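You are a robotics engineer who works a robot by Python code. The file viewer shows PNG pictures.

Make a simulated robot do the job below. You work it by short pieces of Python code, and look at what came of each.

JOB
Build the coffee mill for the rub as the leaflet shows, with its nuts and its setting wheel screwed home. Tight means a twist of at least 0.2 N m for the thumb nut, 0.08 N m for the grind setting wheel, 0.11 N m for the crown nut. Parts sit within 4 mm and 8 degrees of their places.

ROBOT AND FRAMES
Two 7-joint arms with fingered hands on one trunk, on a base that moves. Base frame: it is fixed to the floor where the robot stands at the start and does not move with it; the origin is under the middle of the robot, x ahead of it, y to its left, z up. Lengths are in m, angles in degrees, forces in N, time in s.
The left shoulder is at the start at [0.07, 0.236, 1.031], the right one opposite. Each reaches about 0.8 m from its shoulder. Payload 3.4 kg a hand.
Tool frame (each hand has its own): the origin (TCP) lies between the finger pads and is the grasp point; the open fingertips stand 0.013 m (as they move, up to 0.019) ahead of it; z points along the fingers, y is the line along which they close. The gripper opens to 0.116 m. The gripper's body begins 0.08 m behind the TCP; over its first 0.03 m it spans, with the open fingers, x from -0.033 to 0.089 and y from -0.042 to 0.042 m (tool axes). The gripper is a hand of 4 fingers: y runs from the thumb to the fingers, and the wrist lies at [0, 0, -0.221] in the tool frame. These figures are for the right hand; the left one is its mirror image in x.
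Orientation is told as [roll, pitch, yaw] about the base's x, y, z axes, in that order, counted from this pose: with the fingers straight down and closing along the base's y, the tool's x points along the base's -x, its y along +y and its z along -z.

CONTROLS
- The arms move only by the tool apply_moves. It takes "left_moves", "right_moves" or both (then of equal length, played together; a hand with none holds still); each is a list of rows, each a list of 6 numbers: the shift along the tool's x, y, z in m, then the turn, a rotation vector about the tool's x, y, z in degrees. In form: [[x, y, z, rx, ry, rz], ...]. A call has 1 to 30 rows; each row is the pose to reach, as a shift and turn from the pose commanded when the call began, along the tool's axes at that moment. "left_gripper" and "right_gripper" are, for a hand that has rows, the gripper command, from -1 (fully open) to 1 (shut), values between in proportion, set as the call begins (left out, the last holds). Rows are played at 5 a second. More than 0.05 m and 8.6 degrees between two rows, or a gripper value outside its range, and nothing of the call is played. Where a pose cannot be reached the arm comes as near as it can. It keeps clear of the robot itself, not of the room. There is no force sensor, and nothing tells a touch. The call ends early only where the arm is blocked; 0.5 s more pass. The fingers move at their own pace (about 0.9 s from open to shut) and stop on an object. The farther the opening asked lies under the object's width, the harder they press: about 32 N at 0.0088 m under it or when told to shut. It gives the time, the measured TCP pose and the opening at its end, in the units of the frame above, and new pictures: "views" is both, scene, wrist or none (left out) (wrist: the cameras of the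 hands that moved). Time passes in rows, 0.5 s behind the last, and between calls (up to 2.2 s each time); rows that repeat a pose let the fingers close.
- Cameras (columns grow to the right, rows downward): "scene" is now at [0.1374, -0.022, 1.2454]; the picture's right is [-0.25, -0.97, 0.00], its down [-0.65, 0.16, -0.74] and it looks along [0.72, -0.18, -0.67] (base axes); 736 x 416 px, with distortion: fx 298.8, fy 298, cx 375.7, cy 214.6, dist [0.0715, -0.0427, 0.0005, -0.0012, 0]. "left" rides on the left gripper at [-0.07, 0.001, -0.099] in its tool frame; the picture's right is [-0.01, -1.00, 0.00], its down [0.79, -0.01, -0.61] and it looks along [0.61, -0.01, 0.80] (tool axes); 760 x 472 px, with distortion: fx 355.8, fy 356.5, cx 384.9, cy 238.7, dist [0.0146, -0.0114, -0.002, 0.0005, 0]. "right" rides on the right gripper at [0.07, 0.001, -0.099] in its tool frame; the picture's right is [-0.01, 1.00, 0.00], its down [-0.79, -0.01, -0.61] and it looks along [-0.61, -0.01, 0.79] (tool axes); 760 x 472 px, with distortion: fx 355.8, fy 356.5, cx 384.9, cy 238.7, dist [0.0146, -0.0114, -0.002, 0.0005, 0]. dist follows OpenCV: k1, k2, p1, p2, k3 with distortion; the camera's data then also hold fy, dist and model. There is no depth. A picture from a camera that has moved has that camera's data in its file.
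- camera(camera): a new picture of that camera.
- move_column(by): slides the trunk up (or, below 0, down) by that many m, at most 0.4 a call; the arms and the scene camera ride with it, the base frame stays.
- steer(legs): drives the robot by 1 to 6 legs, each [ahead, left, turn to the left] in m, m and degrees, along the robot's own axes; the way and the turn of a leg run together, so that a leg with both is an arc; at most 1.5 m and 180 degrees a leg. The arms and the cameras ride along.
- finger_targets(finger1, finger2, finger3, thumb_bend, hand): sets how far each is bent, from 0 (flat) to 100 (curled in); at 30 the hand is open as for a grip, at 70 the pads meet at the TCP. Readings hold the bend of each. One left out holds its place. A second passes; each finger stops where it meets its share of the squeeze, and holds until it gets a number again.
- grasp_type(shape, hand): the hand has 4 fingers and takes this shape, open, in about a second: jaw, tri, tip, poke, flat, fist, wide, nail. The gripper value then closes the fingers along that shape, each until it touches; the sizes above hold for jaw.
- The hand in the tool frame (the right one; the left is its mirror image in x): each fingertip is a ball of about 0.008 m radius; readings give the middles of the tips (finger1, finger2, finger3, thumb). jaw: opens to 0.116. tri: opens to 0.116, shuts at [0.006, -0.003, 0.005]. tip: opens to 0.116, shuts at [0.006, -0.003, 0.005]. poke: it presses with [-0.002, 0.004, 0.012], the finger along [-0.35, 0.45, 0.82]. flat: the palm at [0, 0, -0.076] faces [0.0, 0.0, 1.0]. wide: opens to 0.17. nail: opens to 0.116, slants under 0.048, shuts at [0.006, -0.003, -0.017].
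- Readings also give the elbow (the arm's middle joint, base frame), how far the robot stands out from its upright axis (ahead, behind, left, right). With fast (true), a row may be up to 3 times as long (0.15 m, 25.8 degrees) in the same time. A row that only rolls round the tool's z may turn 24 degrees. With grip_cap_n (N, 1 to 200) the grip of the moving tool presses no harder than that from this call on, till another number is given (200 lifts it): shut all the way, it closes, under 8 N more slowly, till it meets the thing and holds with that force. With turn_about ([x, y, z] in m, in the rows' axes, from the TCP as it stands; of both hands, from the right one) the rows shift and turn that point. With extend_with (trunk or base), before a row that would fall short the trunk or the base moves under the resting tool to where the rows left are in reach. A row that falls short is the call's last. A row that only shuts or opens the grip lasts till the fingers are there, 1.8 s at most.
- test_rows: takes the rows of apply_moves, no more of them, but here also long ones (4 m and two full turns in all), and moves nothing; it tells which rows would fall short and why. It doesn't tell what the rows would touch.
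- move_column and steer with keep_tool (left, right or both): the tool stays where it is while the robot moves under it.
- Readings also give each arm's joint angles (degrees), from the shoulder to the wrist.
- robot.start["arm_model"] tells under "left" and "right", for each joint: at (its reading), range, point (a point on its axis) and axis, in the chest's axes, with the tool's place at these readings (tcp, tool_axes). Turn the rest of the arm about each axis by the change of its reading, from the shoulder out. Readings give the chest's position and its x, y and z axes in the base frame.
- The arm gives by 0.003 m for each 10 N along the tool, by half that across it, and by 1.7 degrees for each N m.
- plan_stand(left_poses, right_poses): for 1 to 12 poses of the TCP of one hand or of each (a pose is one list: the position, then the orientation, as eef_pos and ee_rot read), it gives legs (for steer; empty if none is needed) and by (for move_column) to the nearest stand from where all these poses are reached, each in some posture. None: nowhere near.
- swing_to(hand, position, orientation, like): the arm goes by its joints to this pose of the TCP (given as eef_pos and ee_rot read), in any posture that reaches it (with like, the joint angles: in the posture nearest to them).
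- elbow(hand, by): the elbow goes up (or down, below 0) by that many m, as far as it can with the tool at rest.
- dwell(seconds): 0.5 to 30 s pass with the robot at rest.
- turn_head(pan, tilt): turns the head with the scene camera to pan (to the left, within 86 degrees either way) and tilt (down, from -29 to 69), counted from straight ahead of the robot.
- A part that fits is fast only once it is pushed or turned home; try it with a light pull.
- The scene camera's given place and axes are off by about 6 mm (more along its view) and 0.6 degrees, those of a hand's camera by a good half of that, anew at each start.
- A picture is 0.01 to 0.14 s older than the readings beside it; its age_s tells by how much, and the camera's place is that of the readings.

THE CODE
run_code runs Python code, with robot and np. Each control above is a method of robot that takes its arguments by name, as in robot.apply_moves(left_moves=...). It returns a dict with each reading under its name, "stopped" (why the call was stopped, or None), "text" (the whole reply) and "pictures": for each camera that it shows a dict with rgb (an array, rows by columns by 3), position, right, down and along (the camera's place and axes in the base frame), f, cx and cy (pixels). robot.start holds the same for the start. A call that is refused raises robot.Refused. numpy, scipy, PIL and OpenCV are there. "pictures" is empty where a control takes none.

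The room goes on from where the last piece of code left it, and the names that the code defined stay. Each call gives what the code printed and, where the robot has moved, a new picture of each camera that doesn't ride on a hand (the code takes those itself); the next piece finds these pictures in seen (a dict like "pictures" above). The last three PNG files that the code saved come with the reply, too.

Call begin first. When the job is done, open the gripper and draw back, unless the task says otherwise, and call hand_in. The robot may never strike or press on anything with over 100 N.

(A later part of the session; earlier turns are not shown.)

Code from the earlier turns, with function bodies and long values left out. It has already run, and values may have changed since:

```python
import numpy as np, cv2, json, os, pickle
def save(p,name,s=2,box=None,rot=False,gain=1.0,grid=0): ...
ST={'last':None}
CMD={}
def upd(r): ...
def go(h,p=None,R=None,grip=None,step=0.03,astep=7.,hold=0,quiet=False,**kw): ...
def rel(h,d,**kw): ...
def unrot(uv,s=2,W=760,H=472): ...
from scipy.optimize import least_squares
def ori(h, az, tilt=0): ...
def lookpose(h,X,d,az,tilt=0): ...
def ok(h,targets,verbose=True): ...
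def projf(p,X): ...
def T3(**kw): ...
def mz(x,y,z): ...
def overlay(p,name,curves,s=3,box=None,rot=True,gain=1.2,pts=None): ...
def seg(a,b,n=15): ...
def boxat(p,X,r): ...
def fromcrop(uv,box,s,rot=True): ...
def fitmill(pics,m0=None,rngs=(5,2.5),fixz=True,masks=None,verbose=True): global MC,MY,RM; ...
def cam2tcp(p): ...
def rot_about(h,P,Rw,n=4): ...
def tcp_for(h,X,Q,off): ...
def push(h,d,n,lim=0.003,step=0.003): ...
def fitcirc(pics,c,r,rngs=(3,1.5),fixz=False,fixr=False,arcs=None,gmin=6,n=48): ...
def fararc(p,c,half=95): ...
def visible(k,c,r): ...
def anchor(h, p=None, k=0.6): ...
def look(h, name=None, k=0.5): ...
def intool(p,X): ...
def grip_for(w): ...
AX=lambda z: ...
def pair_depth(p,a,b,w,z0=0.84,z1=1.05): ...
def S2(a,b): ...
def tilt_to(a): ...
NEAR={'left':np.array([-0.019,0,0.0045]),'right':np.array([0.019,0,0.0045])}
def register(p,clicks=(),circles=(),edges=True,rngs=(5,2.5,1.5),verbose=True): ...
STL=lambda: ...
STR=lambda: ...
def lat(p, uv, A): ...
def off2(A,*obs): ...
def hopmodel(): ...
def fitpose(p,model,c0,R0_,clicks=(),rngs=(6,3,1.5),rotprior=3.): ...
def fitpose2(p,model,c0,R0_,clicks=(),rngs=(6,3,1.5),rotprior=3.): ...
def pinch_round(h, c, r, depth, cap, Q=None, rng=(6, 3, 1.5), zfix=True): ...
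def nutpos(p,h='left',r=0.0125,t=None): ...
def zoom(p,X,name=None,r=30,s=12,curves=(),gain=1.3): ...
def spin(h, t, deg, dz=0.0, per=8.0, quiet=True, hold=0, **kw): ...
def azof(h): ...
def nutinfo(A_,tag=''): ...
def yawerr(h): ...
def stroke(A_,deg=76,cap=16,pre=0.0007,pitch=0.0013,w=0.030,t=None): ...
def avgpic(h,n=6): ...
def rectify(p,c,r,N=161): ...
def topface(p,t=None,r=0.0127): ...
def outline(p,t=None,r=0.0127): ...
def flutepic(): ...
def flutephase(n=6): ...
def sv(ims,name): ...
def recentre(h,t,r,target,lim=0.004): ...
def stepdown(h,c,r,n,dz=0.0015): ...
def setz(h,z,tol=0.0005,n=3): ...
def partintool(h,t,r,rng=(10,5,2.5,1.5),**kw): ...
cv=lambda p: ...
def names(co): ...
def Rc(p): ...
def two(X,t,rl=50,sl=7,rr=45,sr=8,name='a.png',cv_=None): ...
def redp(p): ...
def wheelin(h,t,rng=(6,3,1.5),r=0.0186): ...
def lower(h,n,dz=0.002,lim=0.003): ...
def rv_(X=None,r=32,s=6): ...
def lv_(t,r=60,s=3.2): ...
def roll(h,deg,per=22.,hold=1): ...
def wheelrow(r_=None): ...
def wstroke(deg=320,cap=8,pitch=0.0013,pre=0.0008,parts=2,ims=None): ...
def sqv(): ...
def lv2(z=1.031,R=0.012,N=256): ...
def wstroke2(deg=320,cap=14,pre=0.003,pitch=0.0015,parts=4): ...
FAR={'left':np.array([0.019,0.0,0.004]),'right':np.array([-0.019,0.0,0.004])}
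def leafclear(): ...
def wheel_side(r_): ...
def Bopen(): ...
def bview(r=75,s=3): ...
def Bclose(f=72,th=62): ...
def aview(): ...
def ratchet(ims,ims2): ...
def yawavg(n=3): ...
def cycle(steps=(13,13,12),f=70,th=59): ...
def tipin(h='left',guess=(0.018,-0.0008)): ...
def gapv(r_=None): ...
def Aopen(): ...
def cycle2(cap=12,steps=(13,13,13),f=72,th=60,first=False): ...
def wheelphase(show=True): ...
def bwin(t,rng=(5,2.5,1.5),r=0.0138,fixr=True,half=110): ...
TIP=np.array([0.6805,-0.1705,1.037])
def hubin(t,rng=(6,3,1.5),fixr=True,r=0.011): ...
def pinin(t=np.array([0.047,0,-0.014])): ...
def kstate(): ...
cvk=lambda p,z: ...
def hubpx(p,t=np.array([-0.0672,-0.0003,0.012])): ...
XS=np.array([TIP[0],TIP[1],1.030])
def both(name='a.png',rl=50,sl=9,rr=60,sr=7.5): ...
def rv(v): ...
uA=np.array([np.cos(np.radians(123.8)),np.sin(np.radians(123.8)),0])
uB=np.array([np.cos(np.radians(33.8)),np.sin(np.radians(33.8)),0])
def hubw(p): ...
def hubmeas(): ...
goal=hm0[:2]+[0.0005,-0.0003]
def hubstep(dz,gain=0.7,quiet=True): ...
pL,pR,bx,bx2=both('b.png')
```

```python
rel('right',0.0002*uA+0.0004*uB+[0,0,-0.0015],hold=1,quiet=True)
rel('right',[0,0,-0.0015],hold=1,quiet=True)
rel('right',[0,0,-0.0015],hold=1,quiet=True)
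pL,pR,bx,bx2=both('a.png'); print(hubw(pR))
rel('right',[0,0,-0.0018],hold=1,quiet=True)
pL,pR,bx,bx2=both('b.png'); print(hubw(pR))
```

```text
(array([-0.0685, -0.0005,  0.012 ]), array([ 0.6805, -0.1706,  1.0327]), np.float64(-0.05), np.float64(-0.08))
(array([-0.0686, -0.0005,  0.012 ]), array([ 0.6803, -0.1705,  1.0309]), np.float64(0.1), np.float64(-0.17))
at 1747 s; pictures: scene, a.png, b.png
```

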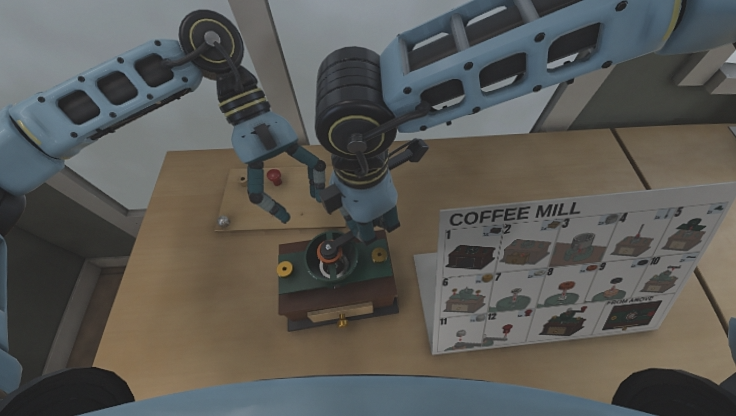

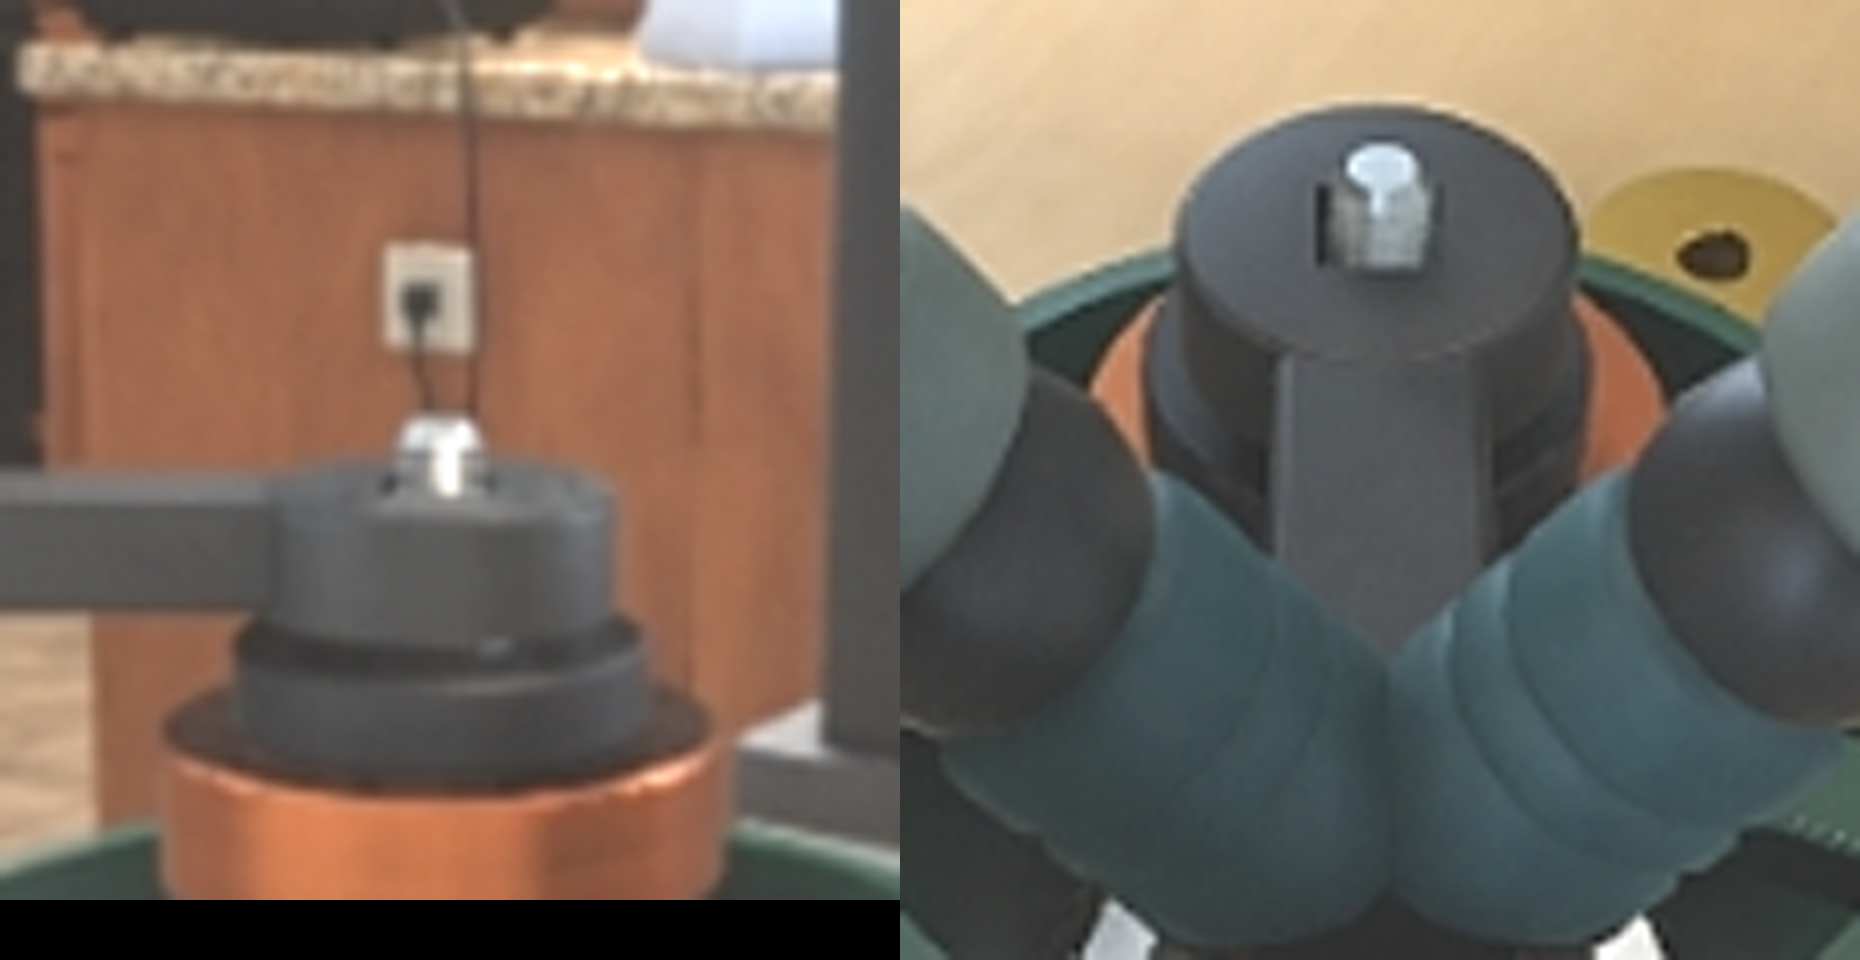

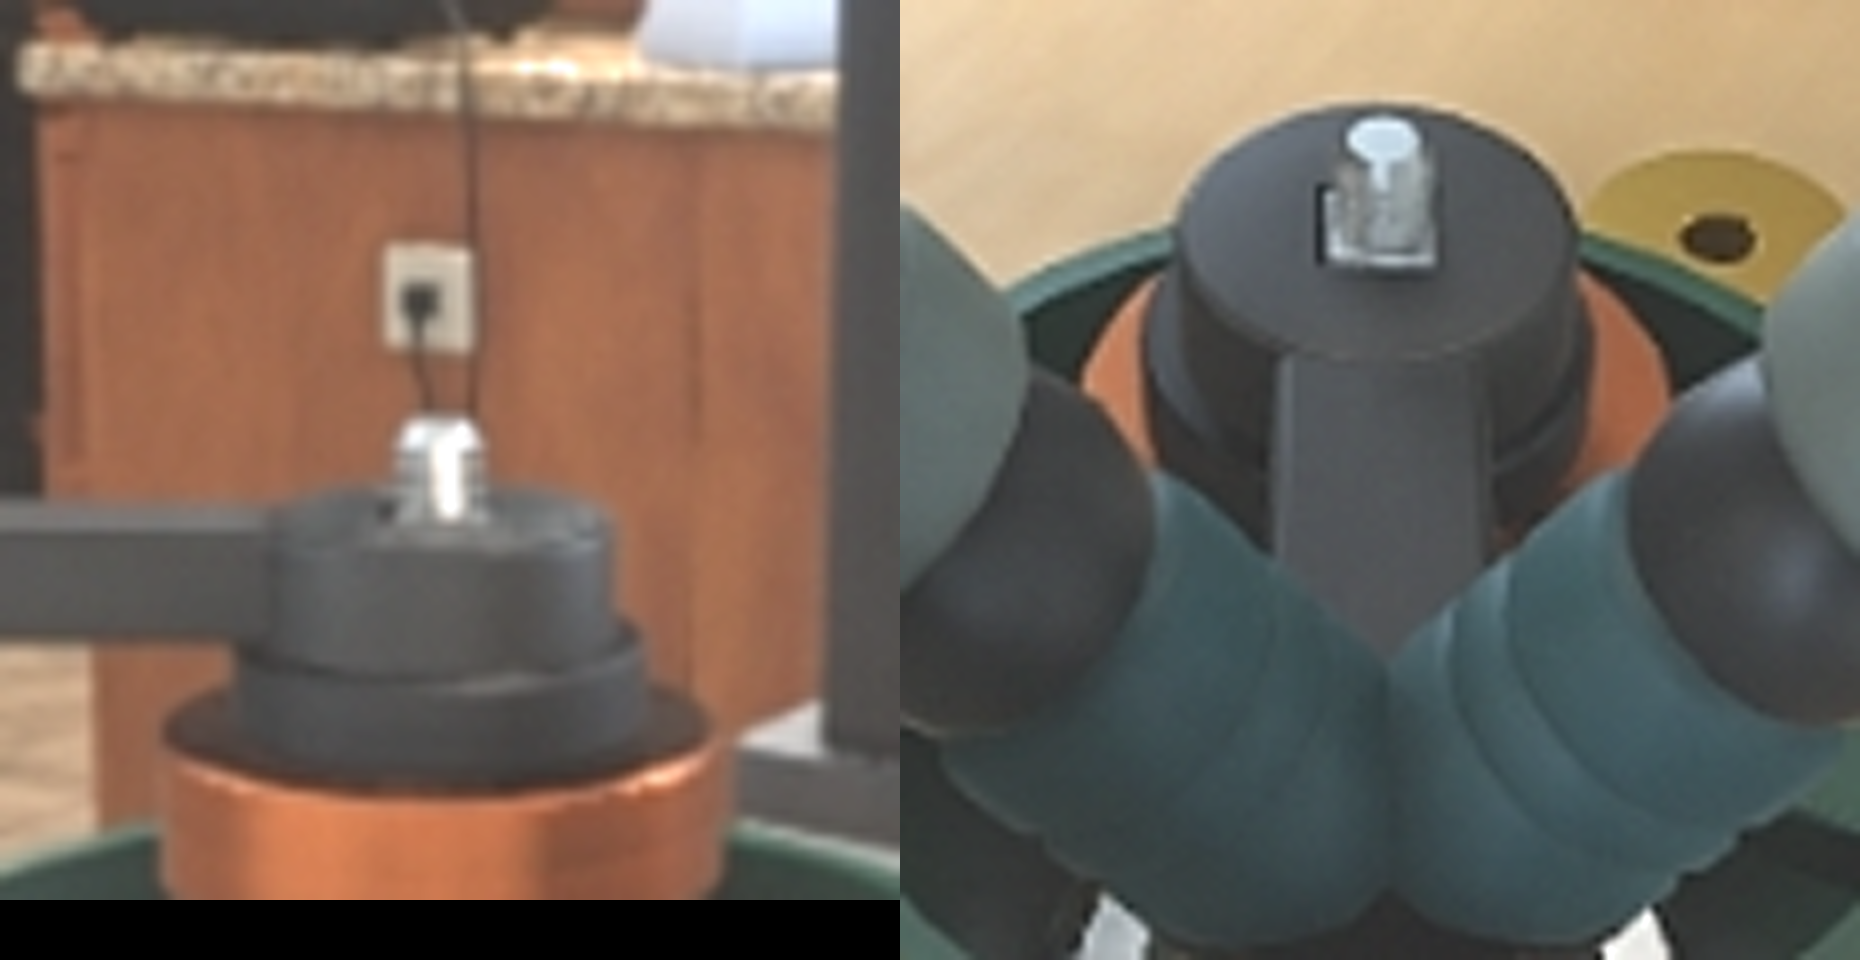

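```python
rel('right',[0,0,-0.001],hold=1,quiet=True)
pL,pR,bx,bx2=both('a.png'); print(hubw(pR))
go('right',grip=grip_for(0.022),hold=4)
upd(robot.dwell(seconds=1.5))
pL,pR,bx,bx2=both('b.png'); save(pL,'l.png',rot=True,gain=1.2)
```

```text
(array([-0.0689, -0.0005,  0.012 ]), array([ 0.6801, -0.1703,  1.03  ]), np.float64(0.42), np.float64(-0.24))
t=1749.7 right pos=[ 0.7179 -0.2261  1.0425] rot=[-0.8, 1.2, 123.9] err_mm=[-0.   1.5 -0.7] erot=[-0.   0.2  0.1] w=0.0226 bend=[62.0, 62.0, 63.0, 62.0] J=[119.8, 12.1, -111.5, 115.0, -69.3, 66.6, 59.4] stop=None
at 1751 s; pictures: scene, a.png, b.png, l.png
```

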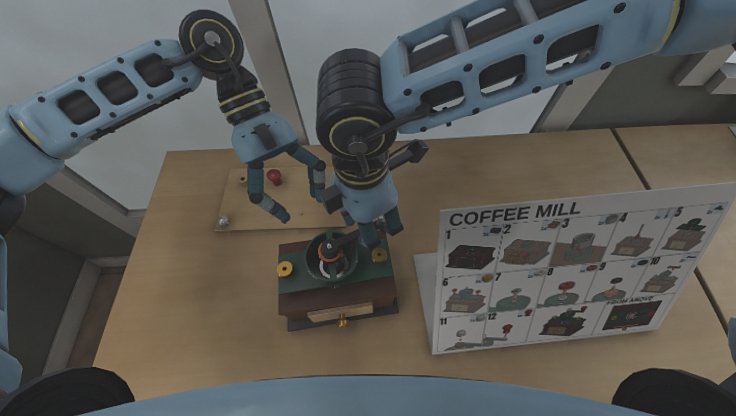

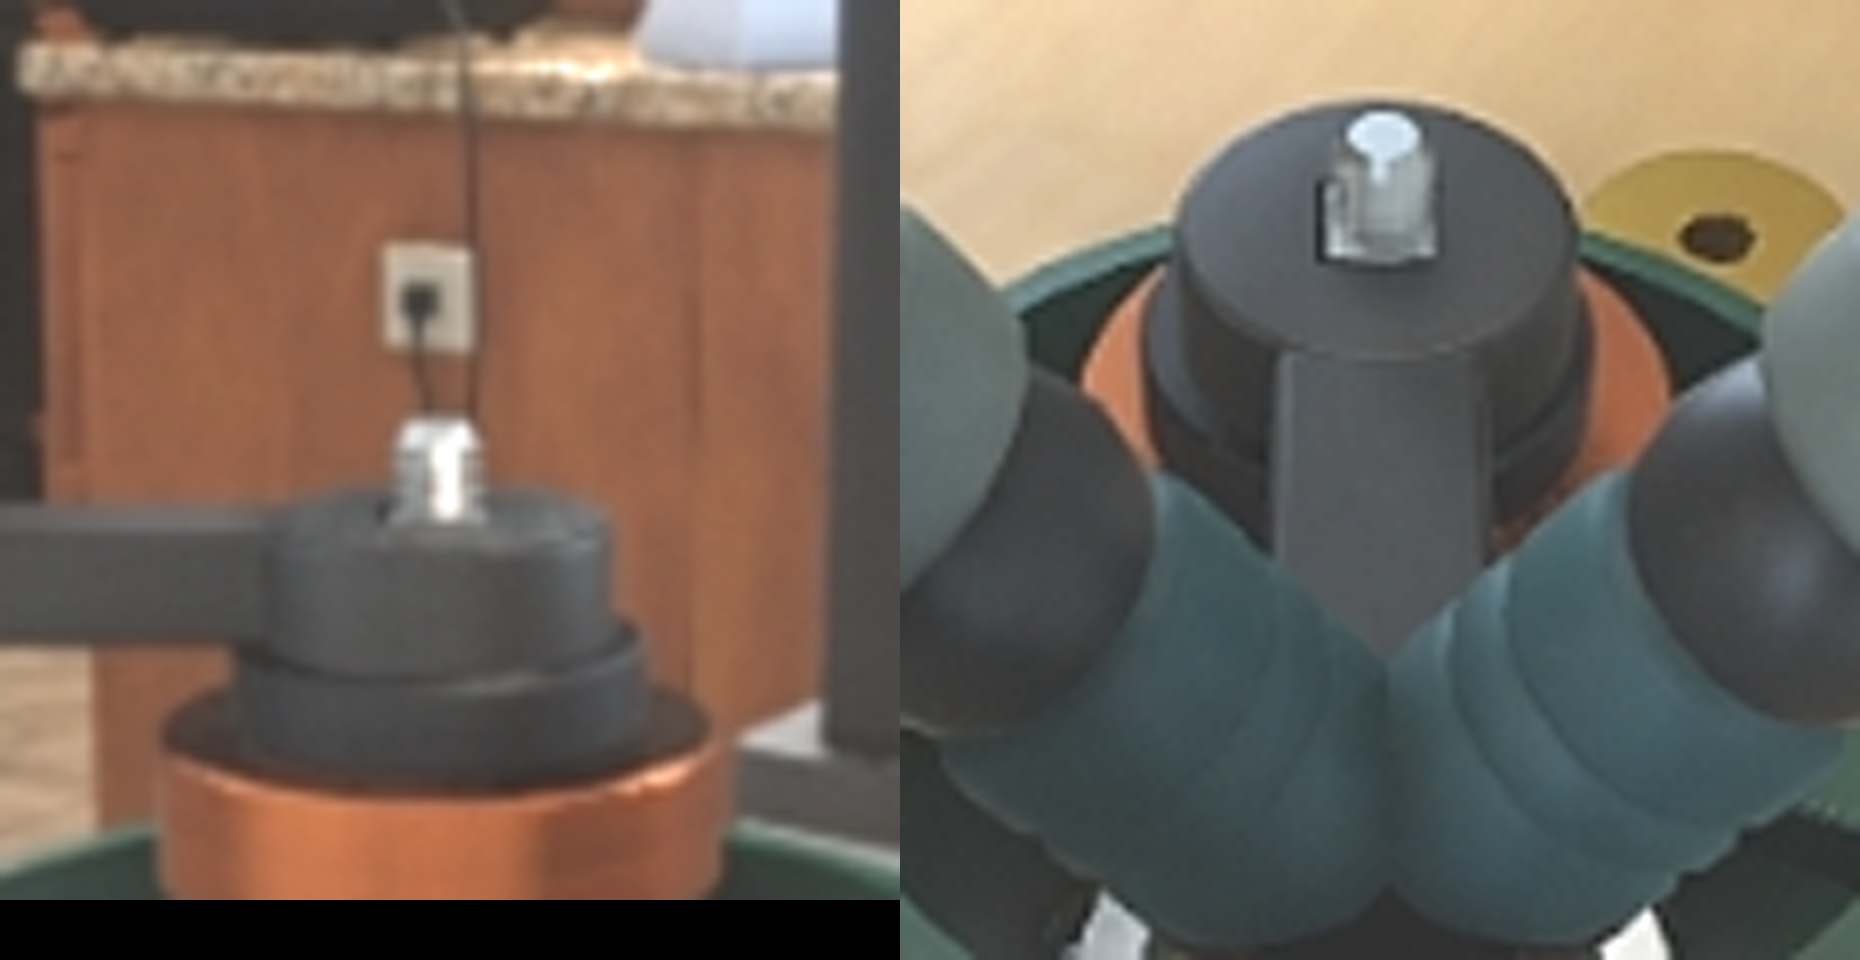

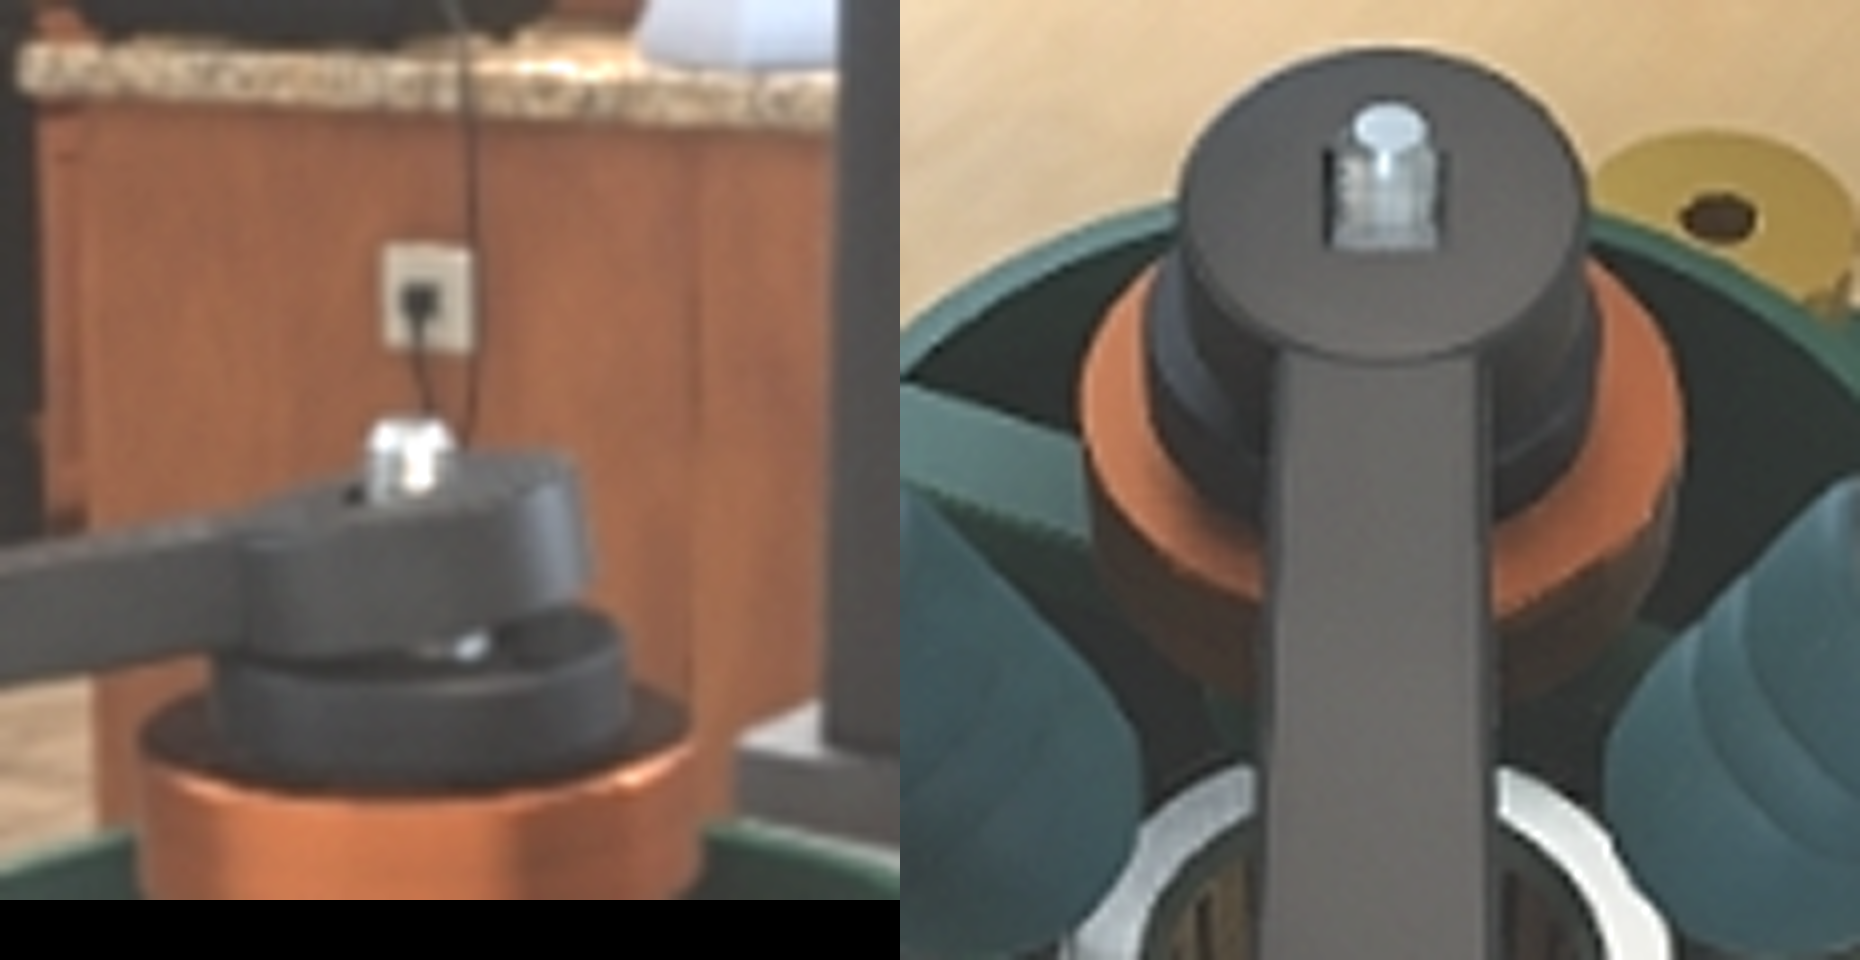

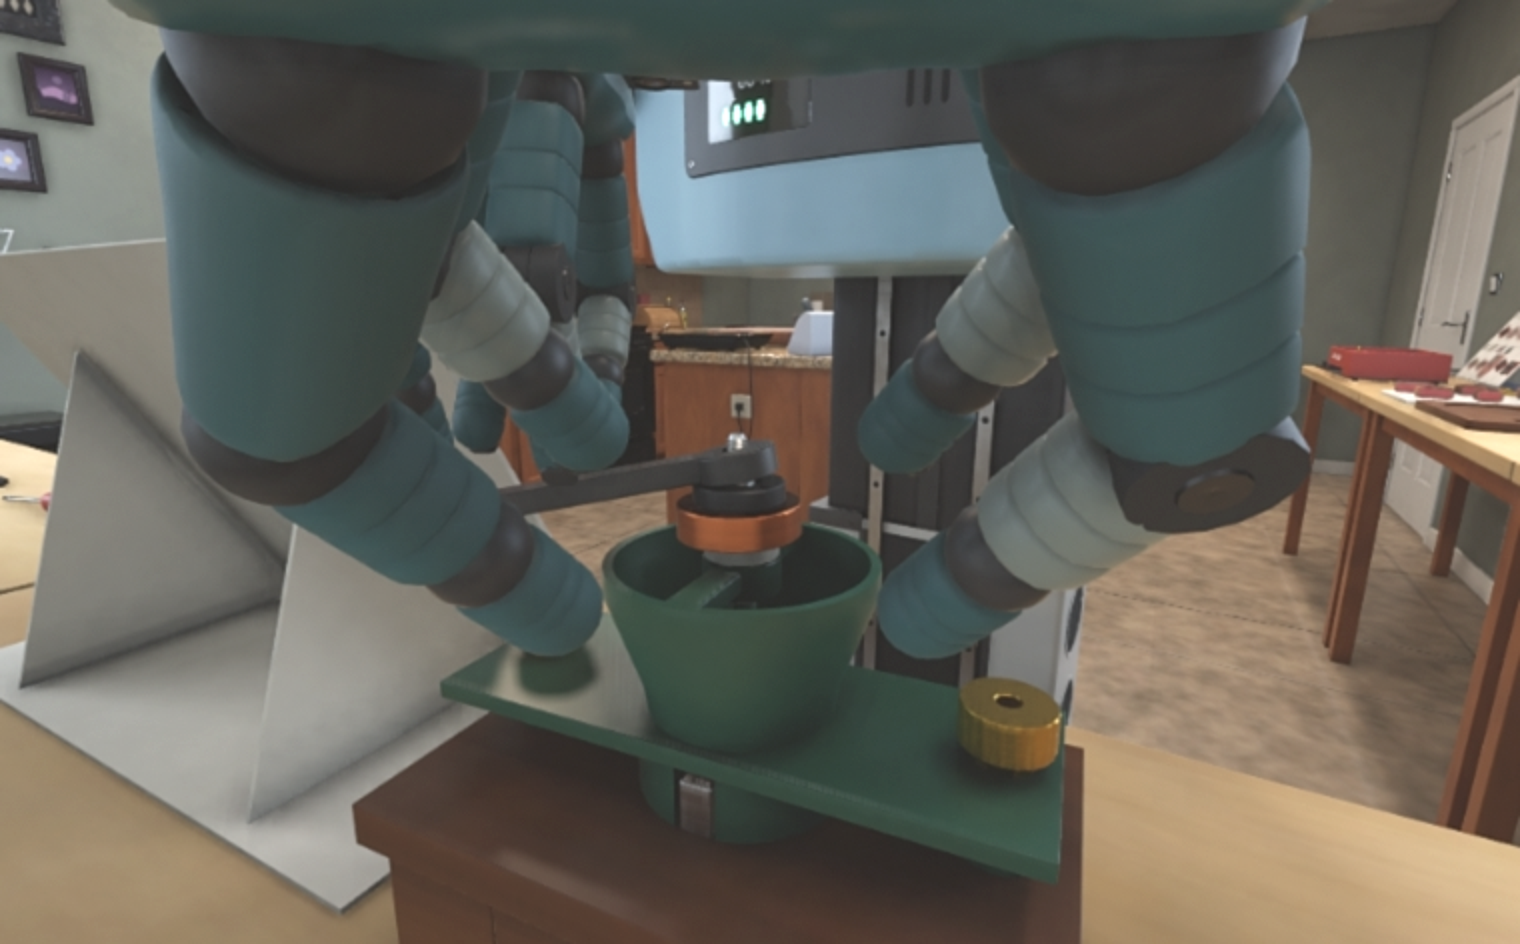

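```python
p1=avgpic('left',3)
upd(robot.dwell(seconds=10))
p2=avgpic('left',3)
ims=[zoom(q,XS+[0.01,-0.015,0.0],r=70,s=6,gain=1.6)[0] for q in (p1,p2)]
sv(ims,'a.png')
pR=avgpic('right',2); save(pR,'r.png',rot=True,gain=1.3)
```

```text
at 1761 s; pictures: scene, a.png, r.png
```

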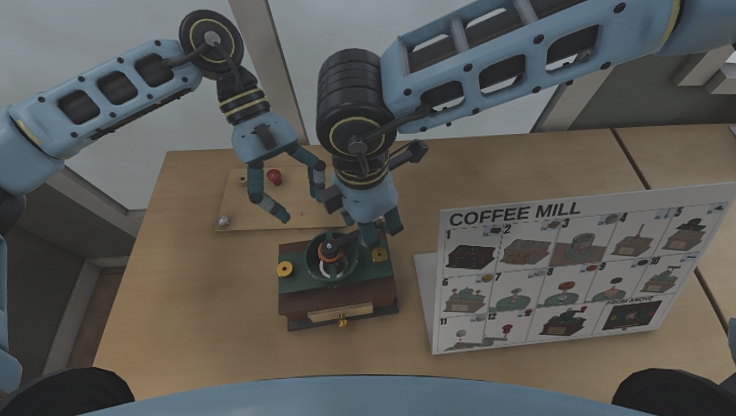

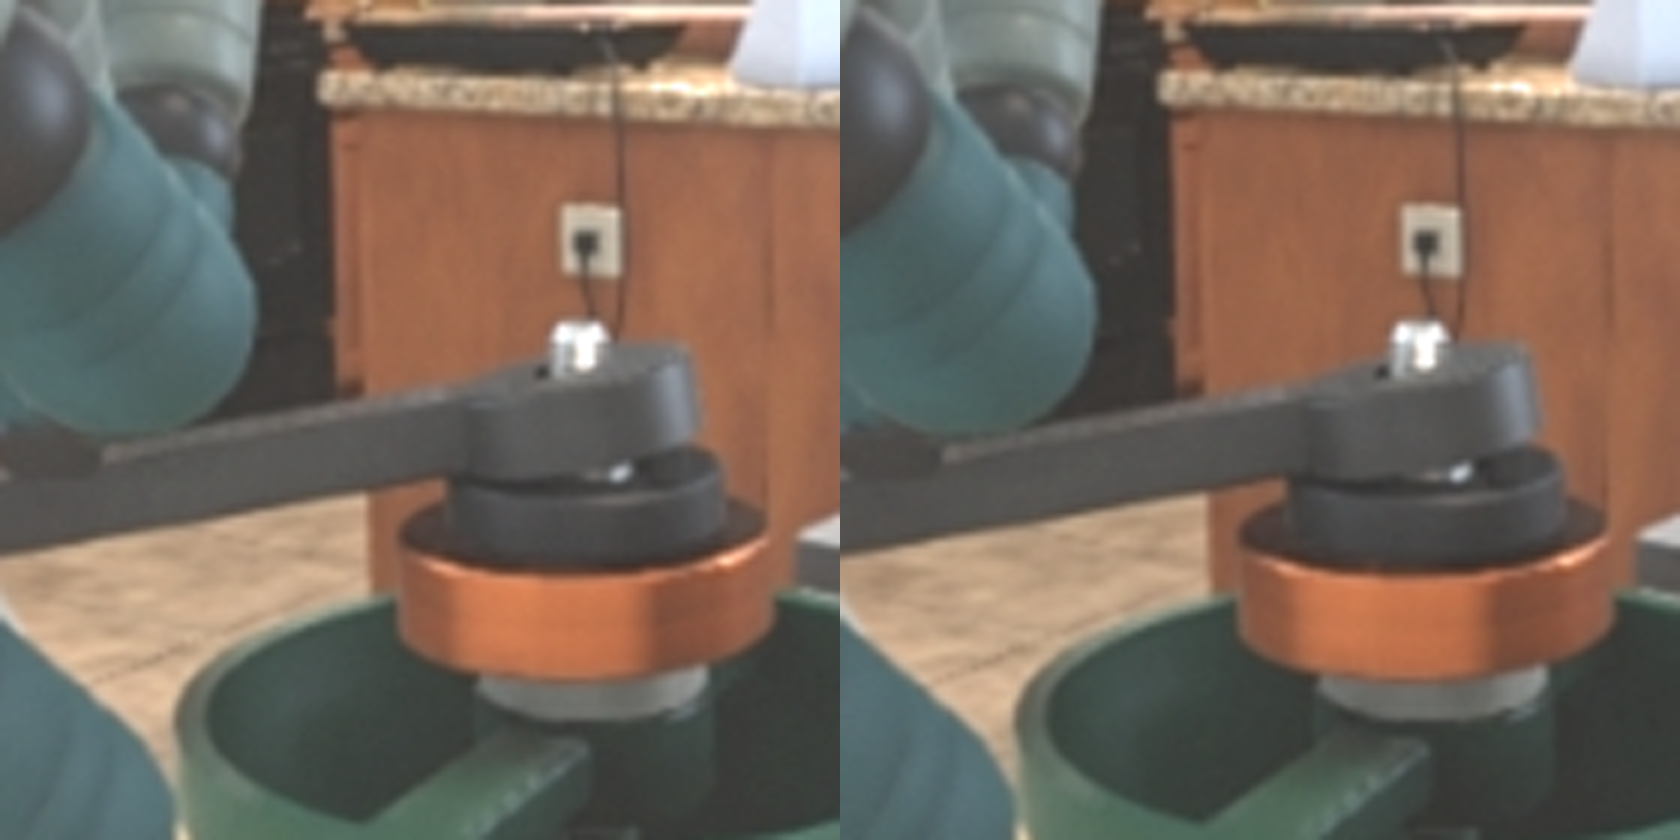

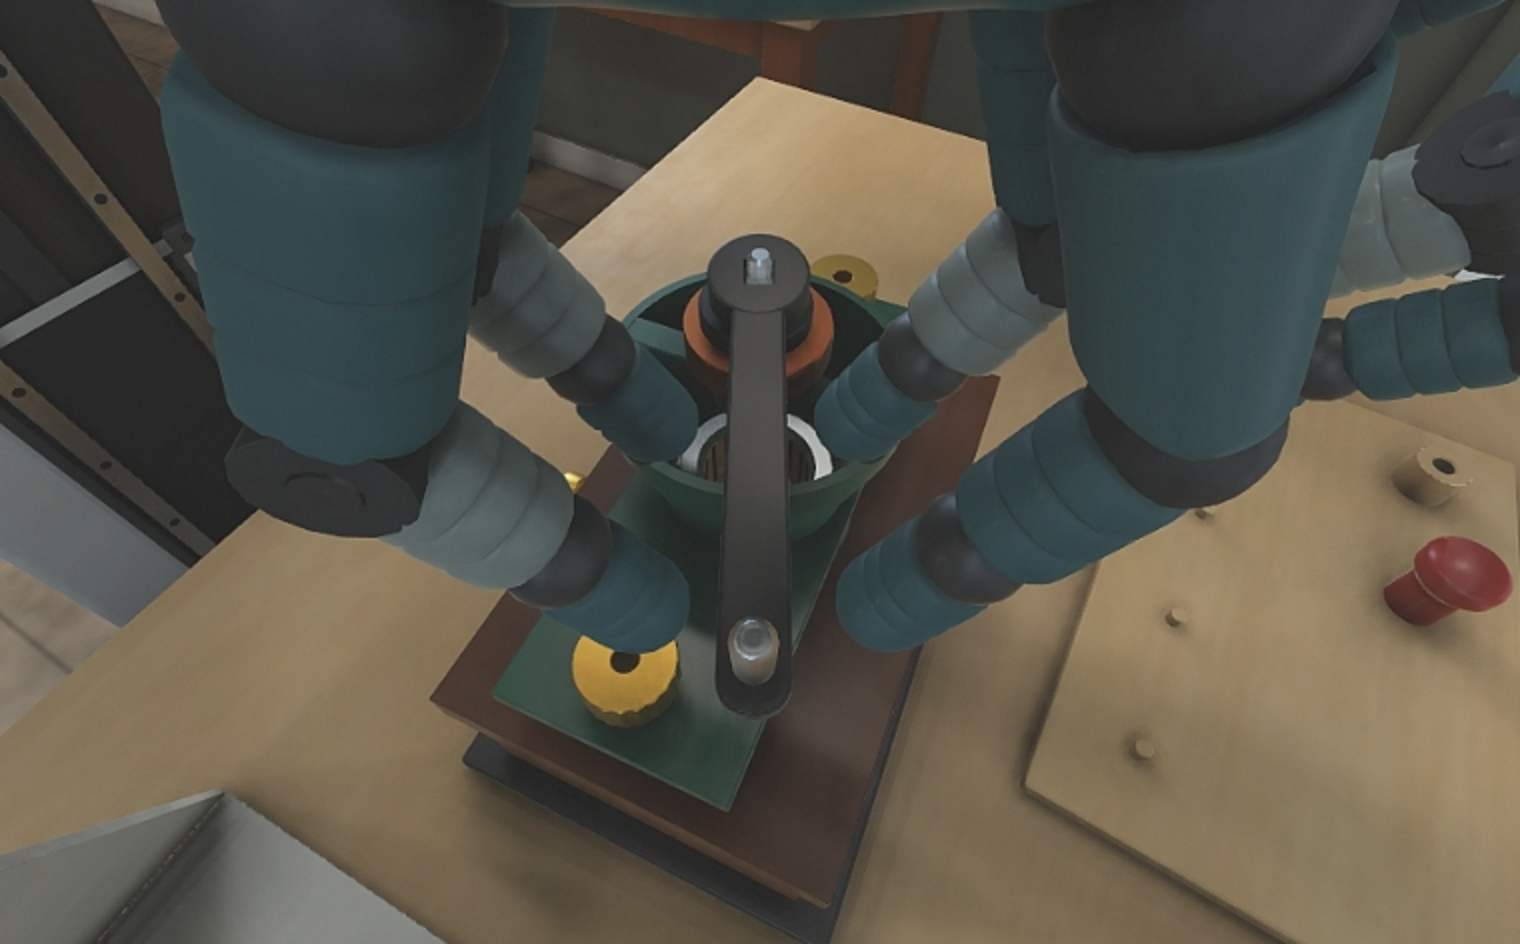

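```python
pR_a=pR
go('right',CMD['right'][0]+[0.004,0.002,0.035],step=0.008,quiet=True)
go('right',np.array([0.745,-0.235,1.11]),ori('right',130,0),step=0.012,hold=1); leafclear()
pR_b=avgpic('right',2)
XM=np.array([TIP[0]+0.018,TIP[1]-0.027,1.03])
OL3=lookpose('left',XM,0.25,-122,-32); print(OL3[0], ok('left',[OL3]))
go('left',OL3[0],OL3[1],grip=grip_for(0.08),step=0.012,hold=1)
pL=avgpic('left',3); save(pL,'l.png',rot=True,gain=1.2); save(pR_b,'r.png',rot=True,gain=1.3)
print(NEAR,FAR)
```

```text
t=1764.2 right pos=[ 0.7448 -0.2347  1.1082] rot=[0.1, 0.0, 130.1] err_mm=[-0.2  0.3 -1.8] erot=[-0.1  0.1  0.1] w=0.0226 bend=[62.0, 62.0, 63.0, 62.0] J=[121.8, 16.9, -104.9, 108.3, -62.1, 76.9, 44.2] stop=None
elbow [ 0.6856 -0.5314  1.386 ] clear [0.262, 0.241, 0.102]
[ 0.762  -0.0931  1.0698] True
t=1765.7 left pos=[ 0.7634 -0.0962  1.0694] rot=[0.0, 32.3, 58.2] err_mm=[ 1.4 -3.1 -0.4] erot=[-0.3  0.2  0.2] w=0.0816 bend=[43.0, 43.0, 43.0, 42.0] J=[76.8, 60.5, -73.4, 112.2, -63.8, 86.1, 19.5] stop=None
{'left': array([-0.019 ,  0.0006,  0.0045]), 'right': array([0.019 , 0.    , 0.0045])} {'left': array([0.019, 0.   , 0.004]), 'right': array([-0.019,  0.   ,  0.004])}
at 1766 s; pictures: scene, l.png, r.png
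```

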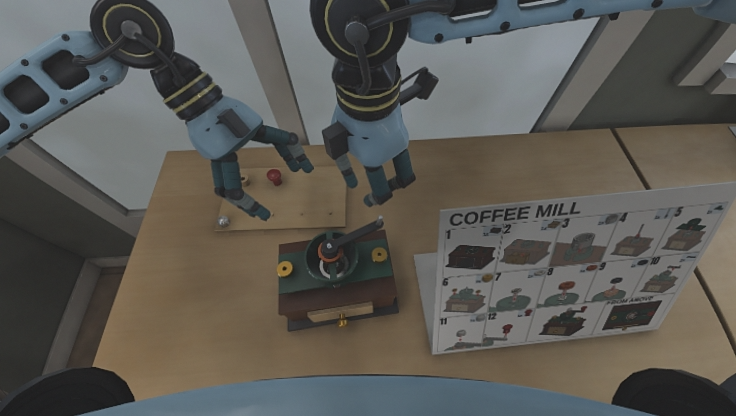

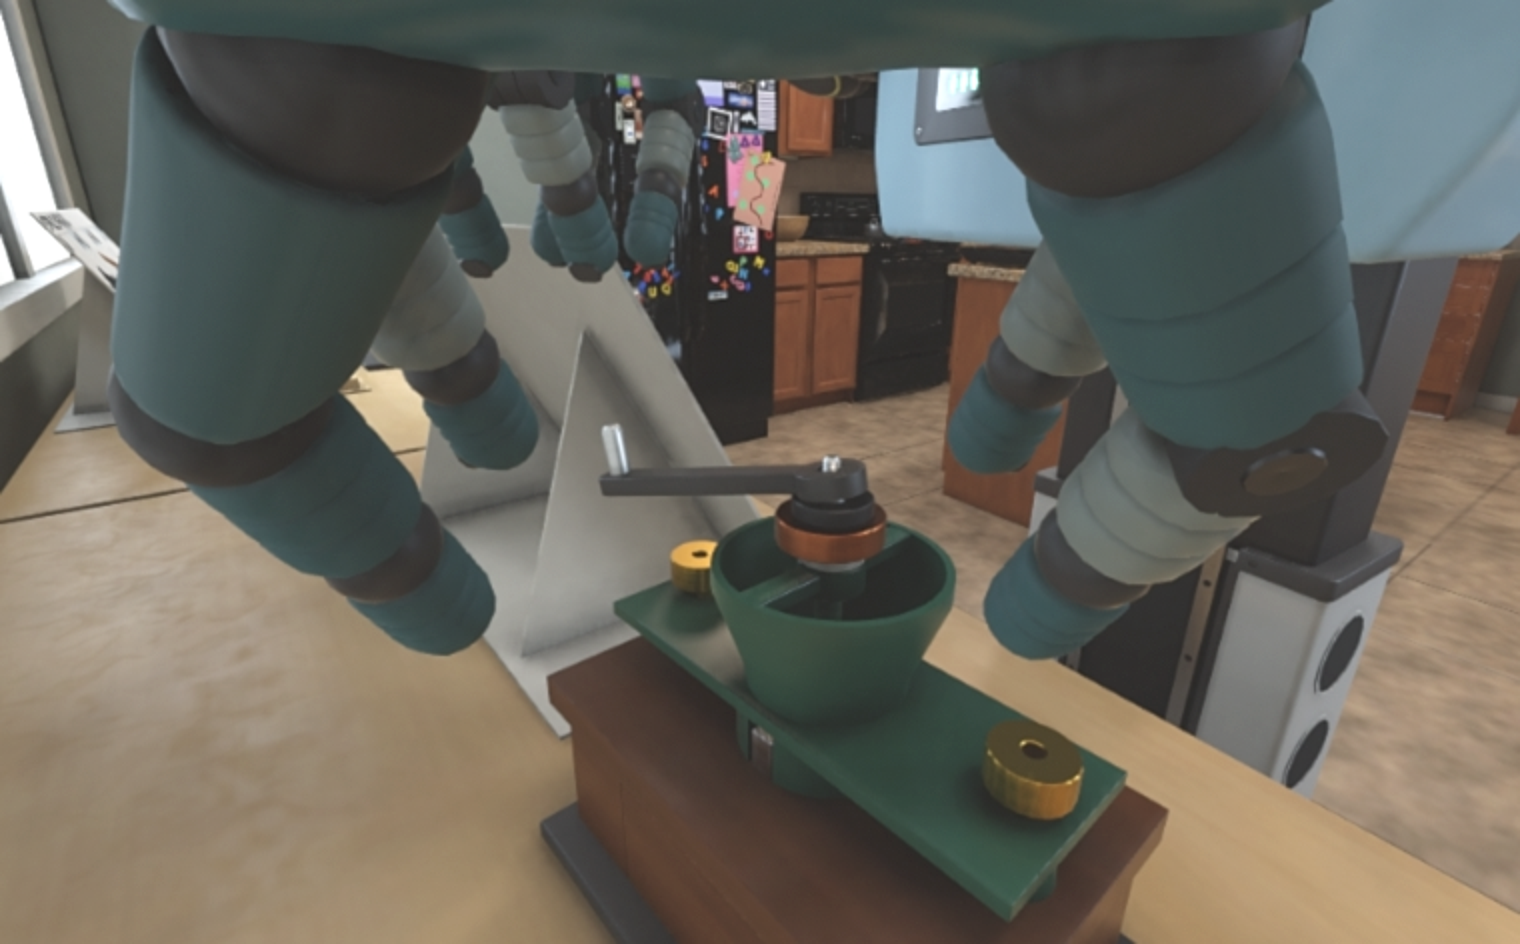

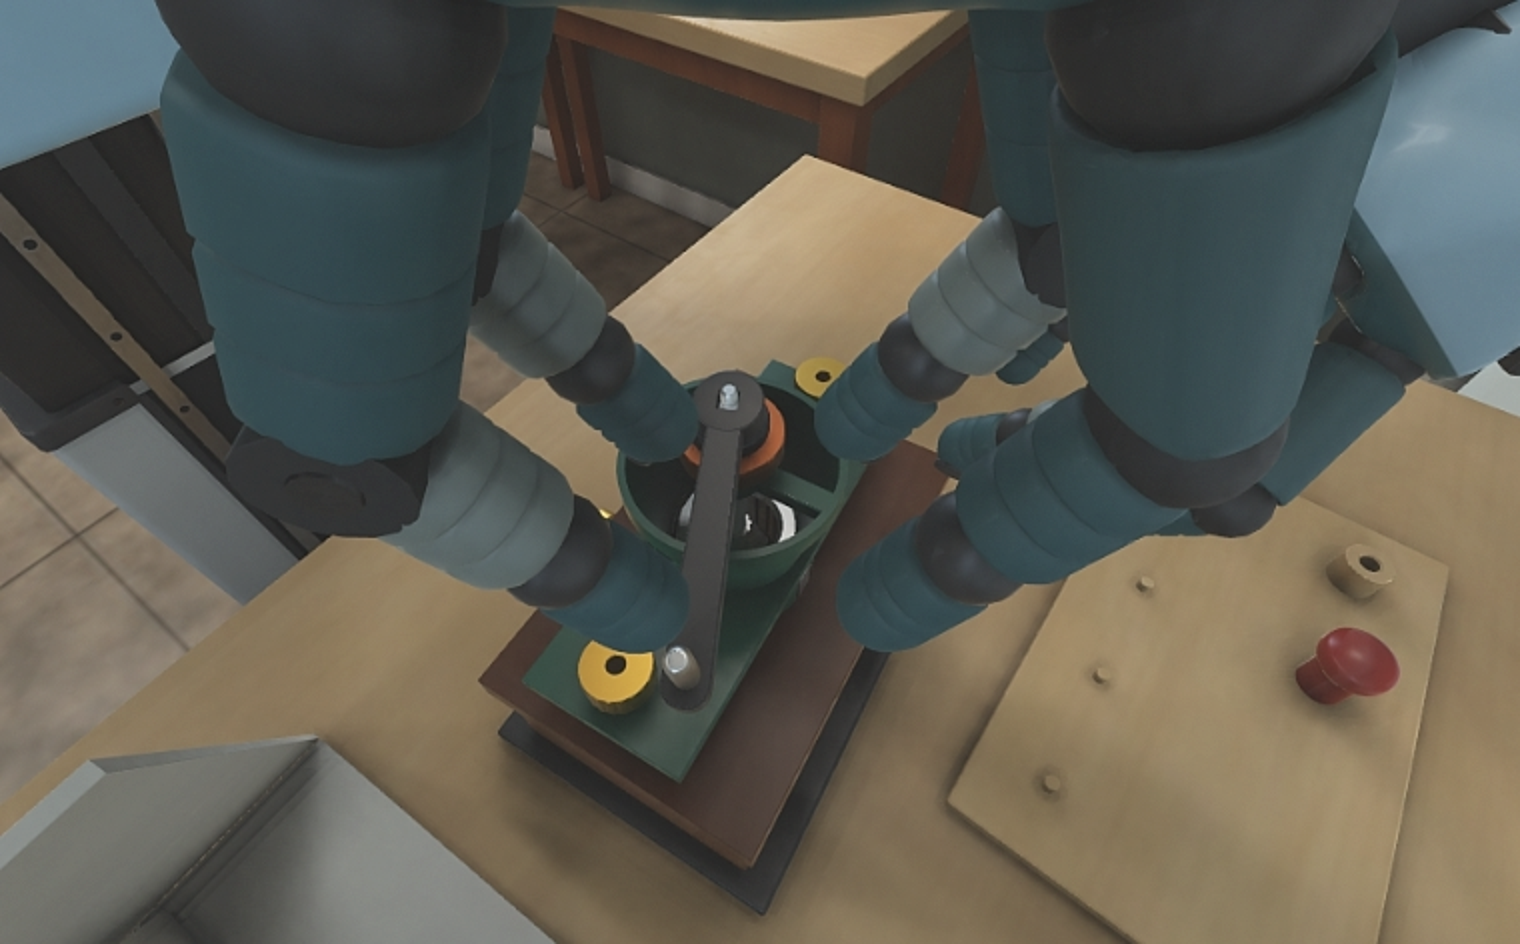

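```python
def tri2(obs):
    def f(X): return np.concatenate([projf(p,X[None])[0]-uv for p,uv in obs])
    s=least_squares(f,np.array([0.72,-0.2,1.03]),x_scale=1e-3); return s.x,s.fun.round(1)
PT,res=tri2([(pR_a,unrot((752,636))),(pR_b,unrot((677,659))),(pL,unrot((611,427)))]); print(PT,res)
TT,res=tri2([(pR_a,unrot((760,253))),(pR_b,unrot((728,389))),(pL,unrot((831,458)))]); print(TT,res)
d=PT-TT; print(np.degrees(np.arctan2(d[1],d[0])),np.hypot(*d[:2]),d[2])
caz=np.degrees(np.arctan2(d[1],d[0])); uc=np.array([np.cos(np.radians(caz)),np.sin(np.radians(caz)),0]); vc=np.cross([0,0,1],uc)
pinax=np.cos(np.radians(10))*np.array([0,0,1.])+np.sin(np.radians(10))*uc
PG=PT-0.009*pinax
Qh=ori('right',158,-52)
Rdroop=rv(vc*10)   # level -> drooped
print(Rdroop@np.array([0,0,1.]),pinax)
Qh0=Rdroop@Qh
Ph0=tcp_for('right',PG,Qh0,FAR['right']); print(PG,Ph0,Ph0-0.221*Qh0[:,2])
way=[(np.array([0.80,-0.25,1.14]),ori('right',150,-20)),(Ph0-0.05*Qh0[:,2]+[0,0,0.05],ori('right',156,-45)),(Ph0-0.04*Qh0[:,2],Qh0),(Ph0,Qh0)]
print(ok('right',way))
print(ST['last']['chest position'])
```

```text
[ 0.7296 -0.2473  1.0351] [ 0.5  0.4 -0.   0.2  1.7 -0.7]
[ 0.6809 -0.1712  1.0378] [ 0.5 -0.  -0.5  0.4  0.4 -0.2]
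-57.372445596755306 0.09032554061470245 -0.00272892378349332
[ 0.0936 -0.1462  0.9848] [ 0.0936 -0.1462  0.9848]
[ 0.7287 -0.246   1.0262] [ 0.7412 -0.2495  1.0118] [ 0.9143 -0.3328  1.1211]
True
[0.3866, -0.243, 1.2509]
at 1766 s; pictures: scene
```

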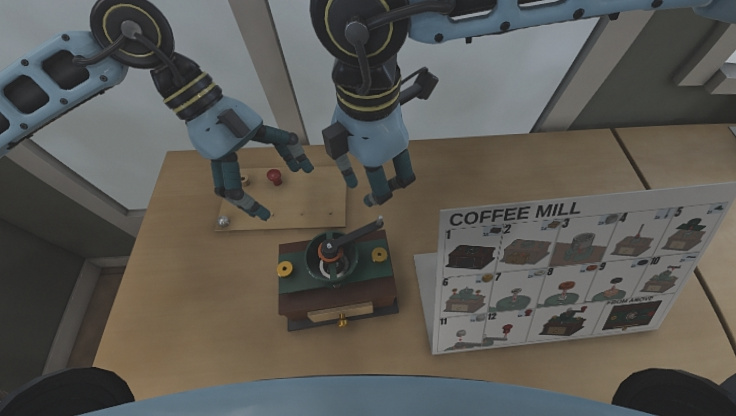

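```python
PG=PT-0.008*pinax; Ph0=tcp_for('right',PG,Qh0,FAR['right'])
go('right',way[0][0],way[0][1],grip=grip_for(0.03),step=0.02,hold=1); leafclear()
go('right',Ph0-0.05*Qh0[:,2]+[0,0,0.05],way[1][1],step=0.015,hold=1); leafclear()
upd(robot.elbow(hand='right',by=0.04)); leafclear()
```

```text
t=1767.3 right pos=[ 0.7998 -0.2498  1.1389] rot=[0.1, -20.3, 150.2] err_mm=[-0.2  0.2 -1.1] erot=[0.1 0.3 0.2] w=0.0304 bend=[60.0, 60.0, 60.0, 60.0] J=[109.5, 21.1, -97.9, 86.3, -51.7, 89.2, 3.9] stop=None
elbow [ 0.7046 -0.55    1.3346] clear [0.226, 0.232, 0.129]
t=1768.6 right pos=[ 0.7806 -0.2682  1.0871] rot=[0.1, -45.1, 156.2] err_mm=[ 0.1  0.3 -0.4] erot=[-0.   0.1  0.3] w=0.0304 bend=[60.0, 60.0, 60.0, 60.0] J=[93.8, 22.9, -96.6, 76.3, -41.6, 96.0, -12.2] stop=None
elbow [ 0.7142 -0.5593  1.2645] clear [0.161, 0.158, 0.099]
elbow [ 0.7147 -0.5459  1.3103] clear [0.204, 0.194, 0.1]
at 1770 s; pictures: scene
```

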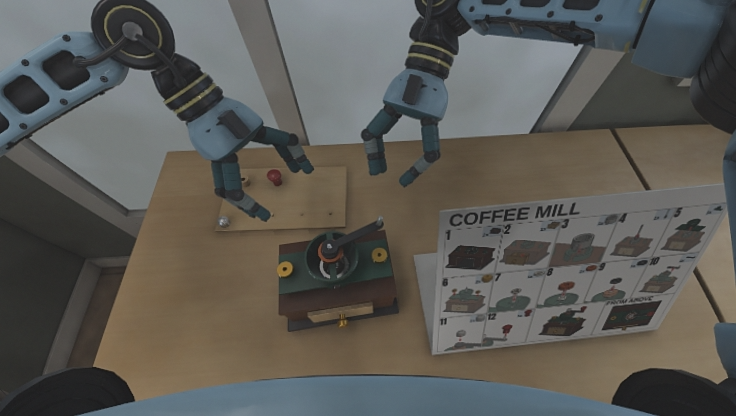

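```python
go('right',Ph0-0.04*Qh0[:,2]+[0,0,0.005],Qh0,step=0.012,hold=1); leafclear()
go('right',Ph0-0.025*Qh0[:,2],Qh0,step=0.008,hold=1); leafclear()
pR=avgpic('right',2); pL=avgpic('left',2)
overlay(pR,'r',[np.array([PT,PG,TT])],s=2,gain=1.3); save(pL,'l.png',rot=True,gain=1.2)
```

```text
t=1771.0 right pos=[ 0.7737 -0.2645  1.0381] rot=[-11.6, -59.8, 167.7] err_mm=[1.1 0.3 0.5] erot=[0.1 0.1 0.1] w=0.0304 bend=[60.0, 60.0, 60.0, 60.0] J=[90.6, 17.7, -112.1, 65.2, -23.9, 95.3, -32.9] stop=None
elbow [ 0.7248 -0.5343  1.2434] clear [0.139, 0.128, 0.116]
t=1771.9 right pos=[ 0.7606 -0.2593  1.0248] rot=[-11.6, -59.8, 167.6] err_mm=[-0.3 -0.2 -0.4] erot=[ 0.1  0.1 -0. ] w=0.0304 bend=[60.0, 60.0, 60.0, 60.0] J=[89.7, 18.2, -112.4, 68.1, -24.6, 92.4, -32.6] stop=None
elbow [ 0.7231 -0.5386  1.2389] clear [0.135, 0.121, 0.118]
at 1772 s; pictures: scene, r.png, l.png
```

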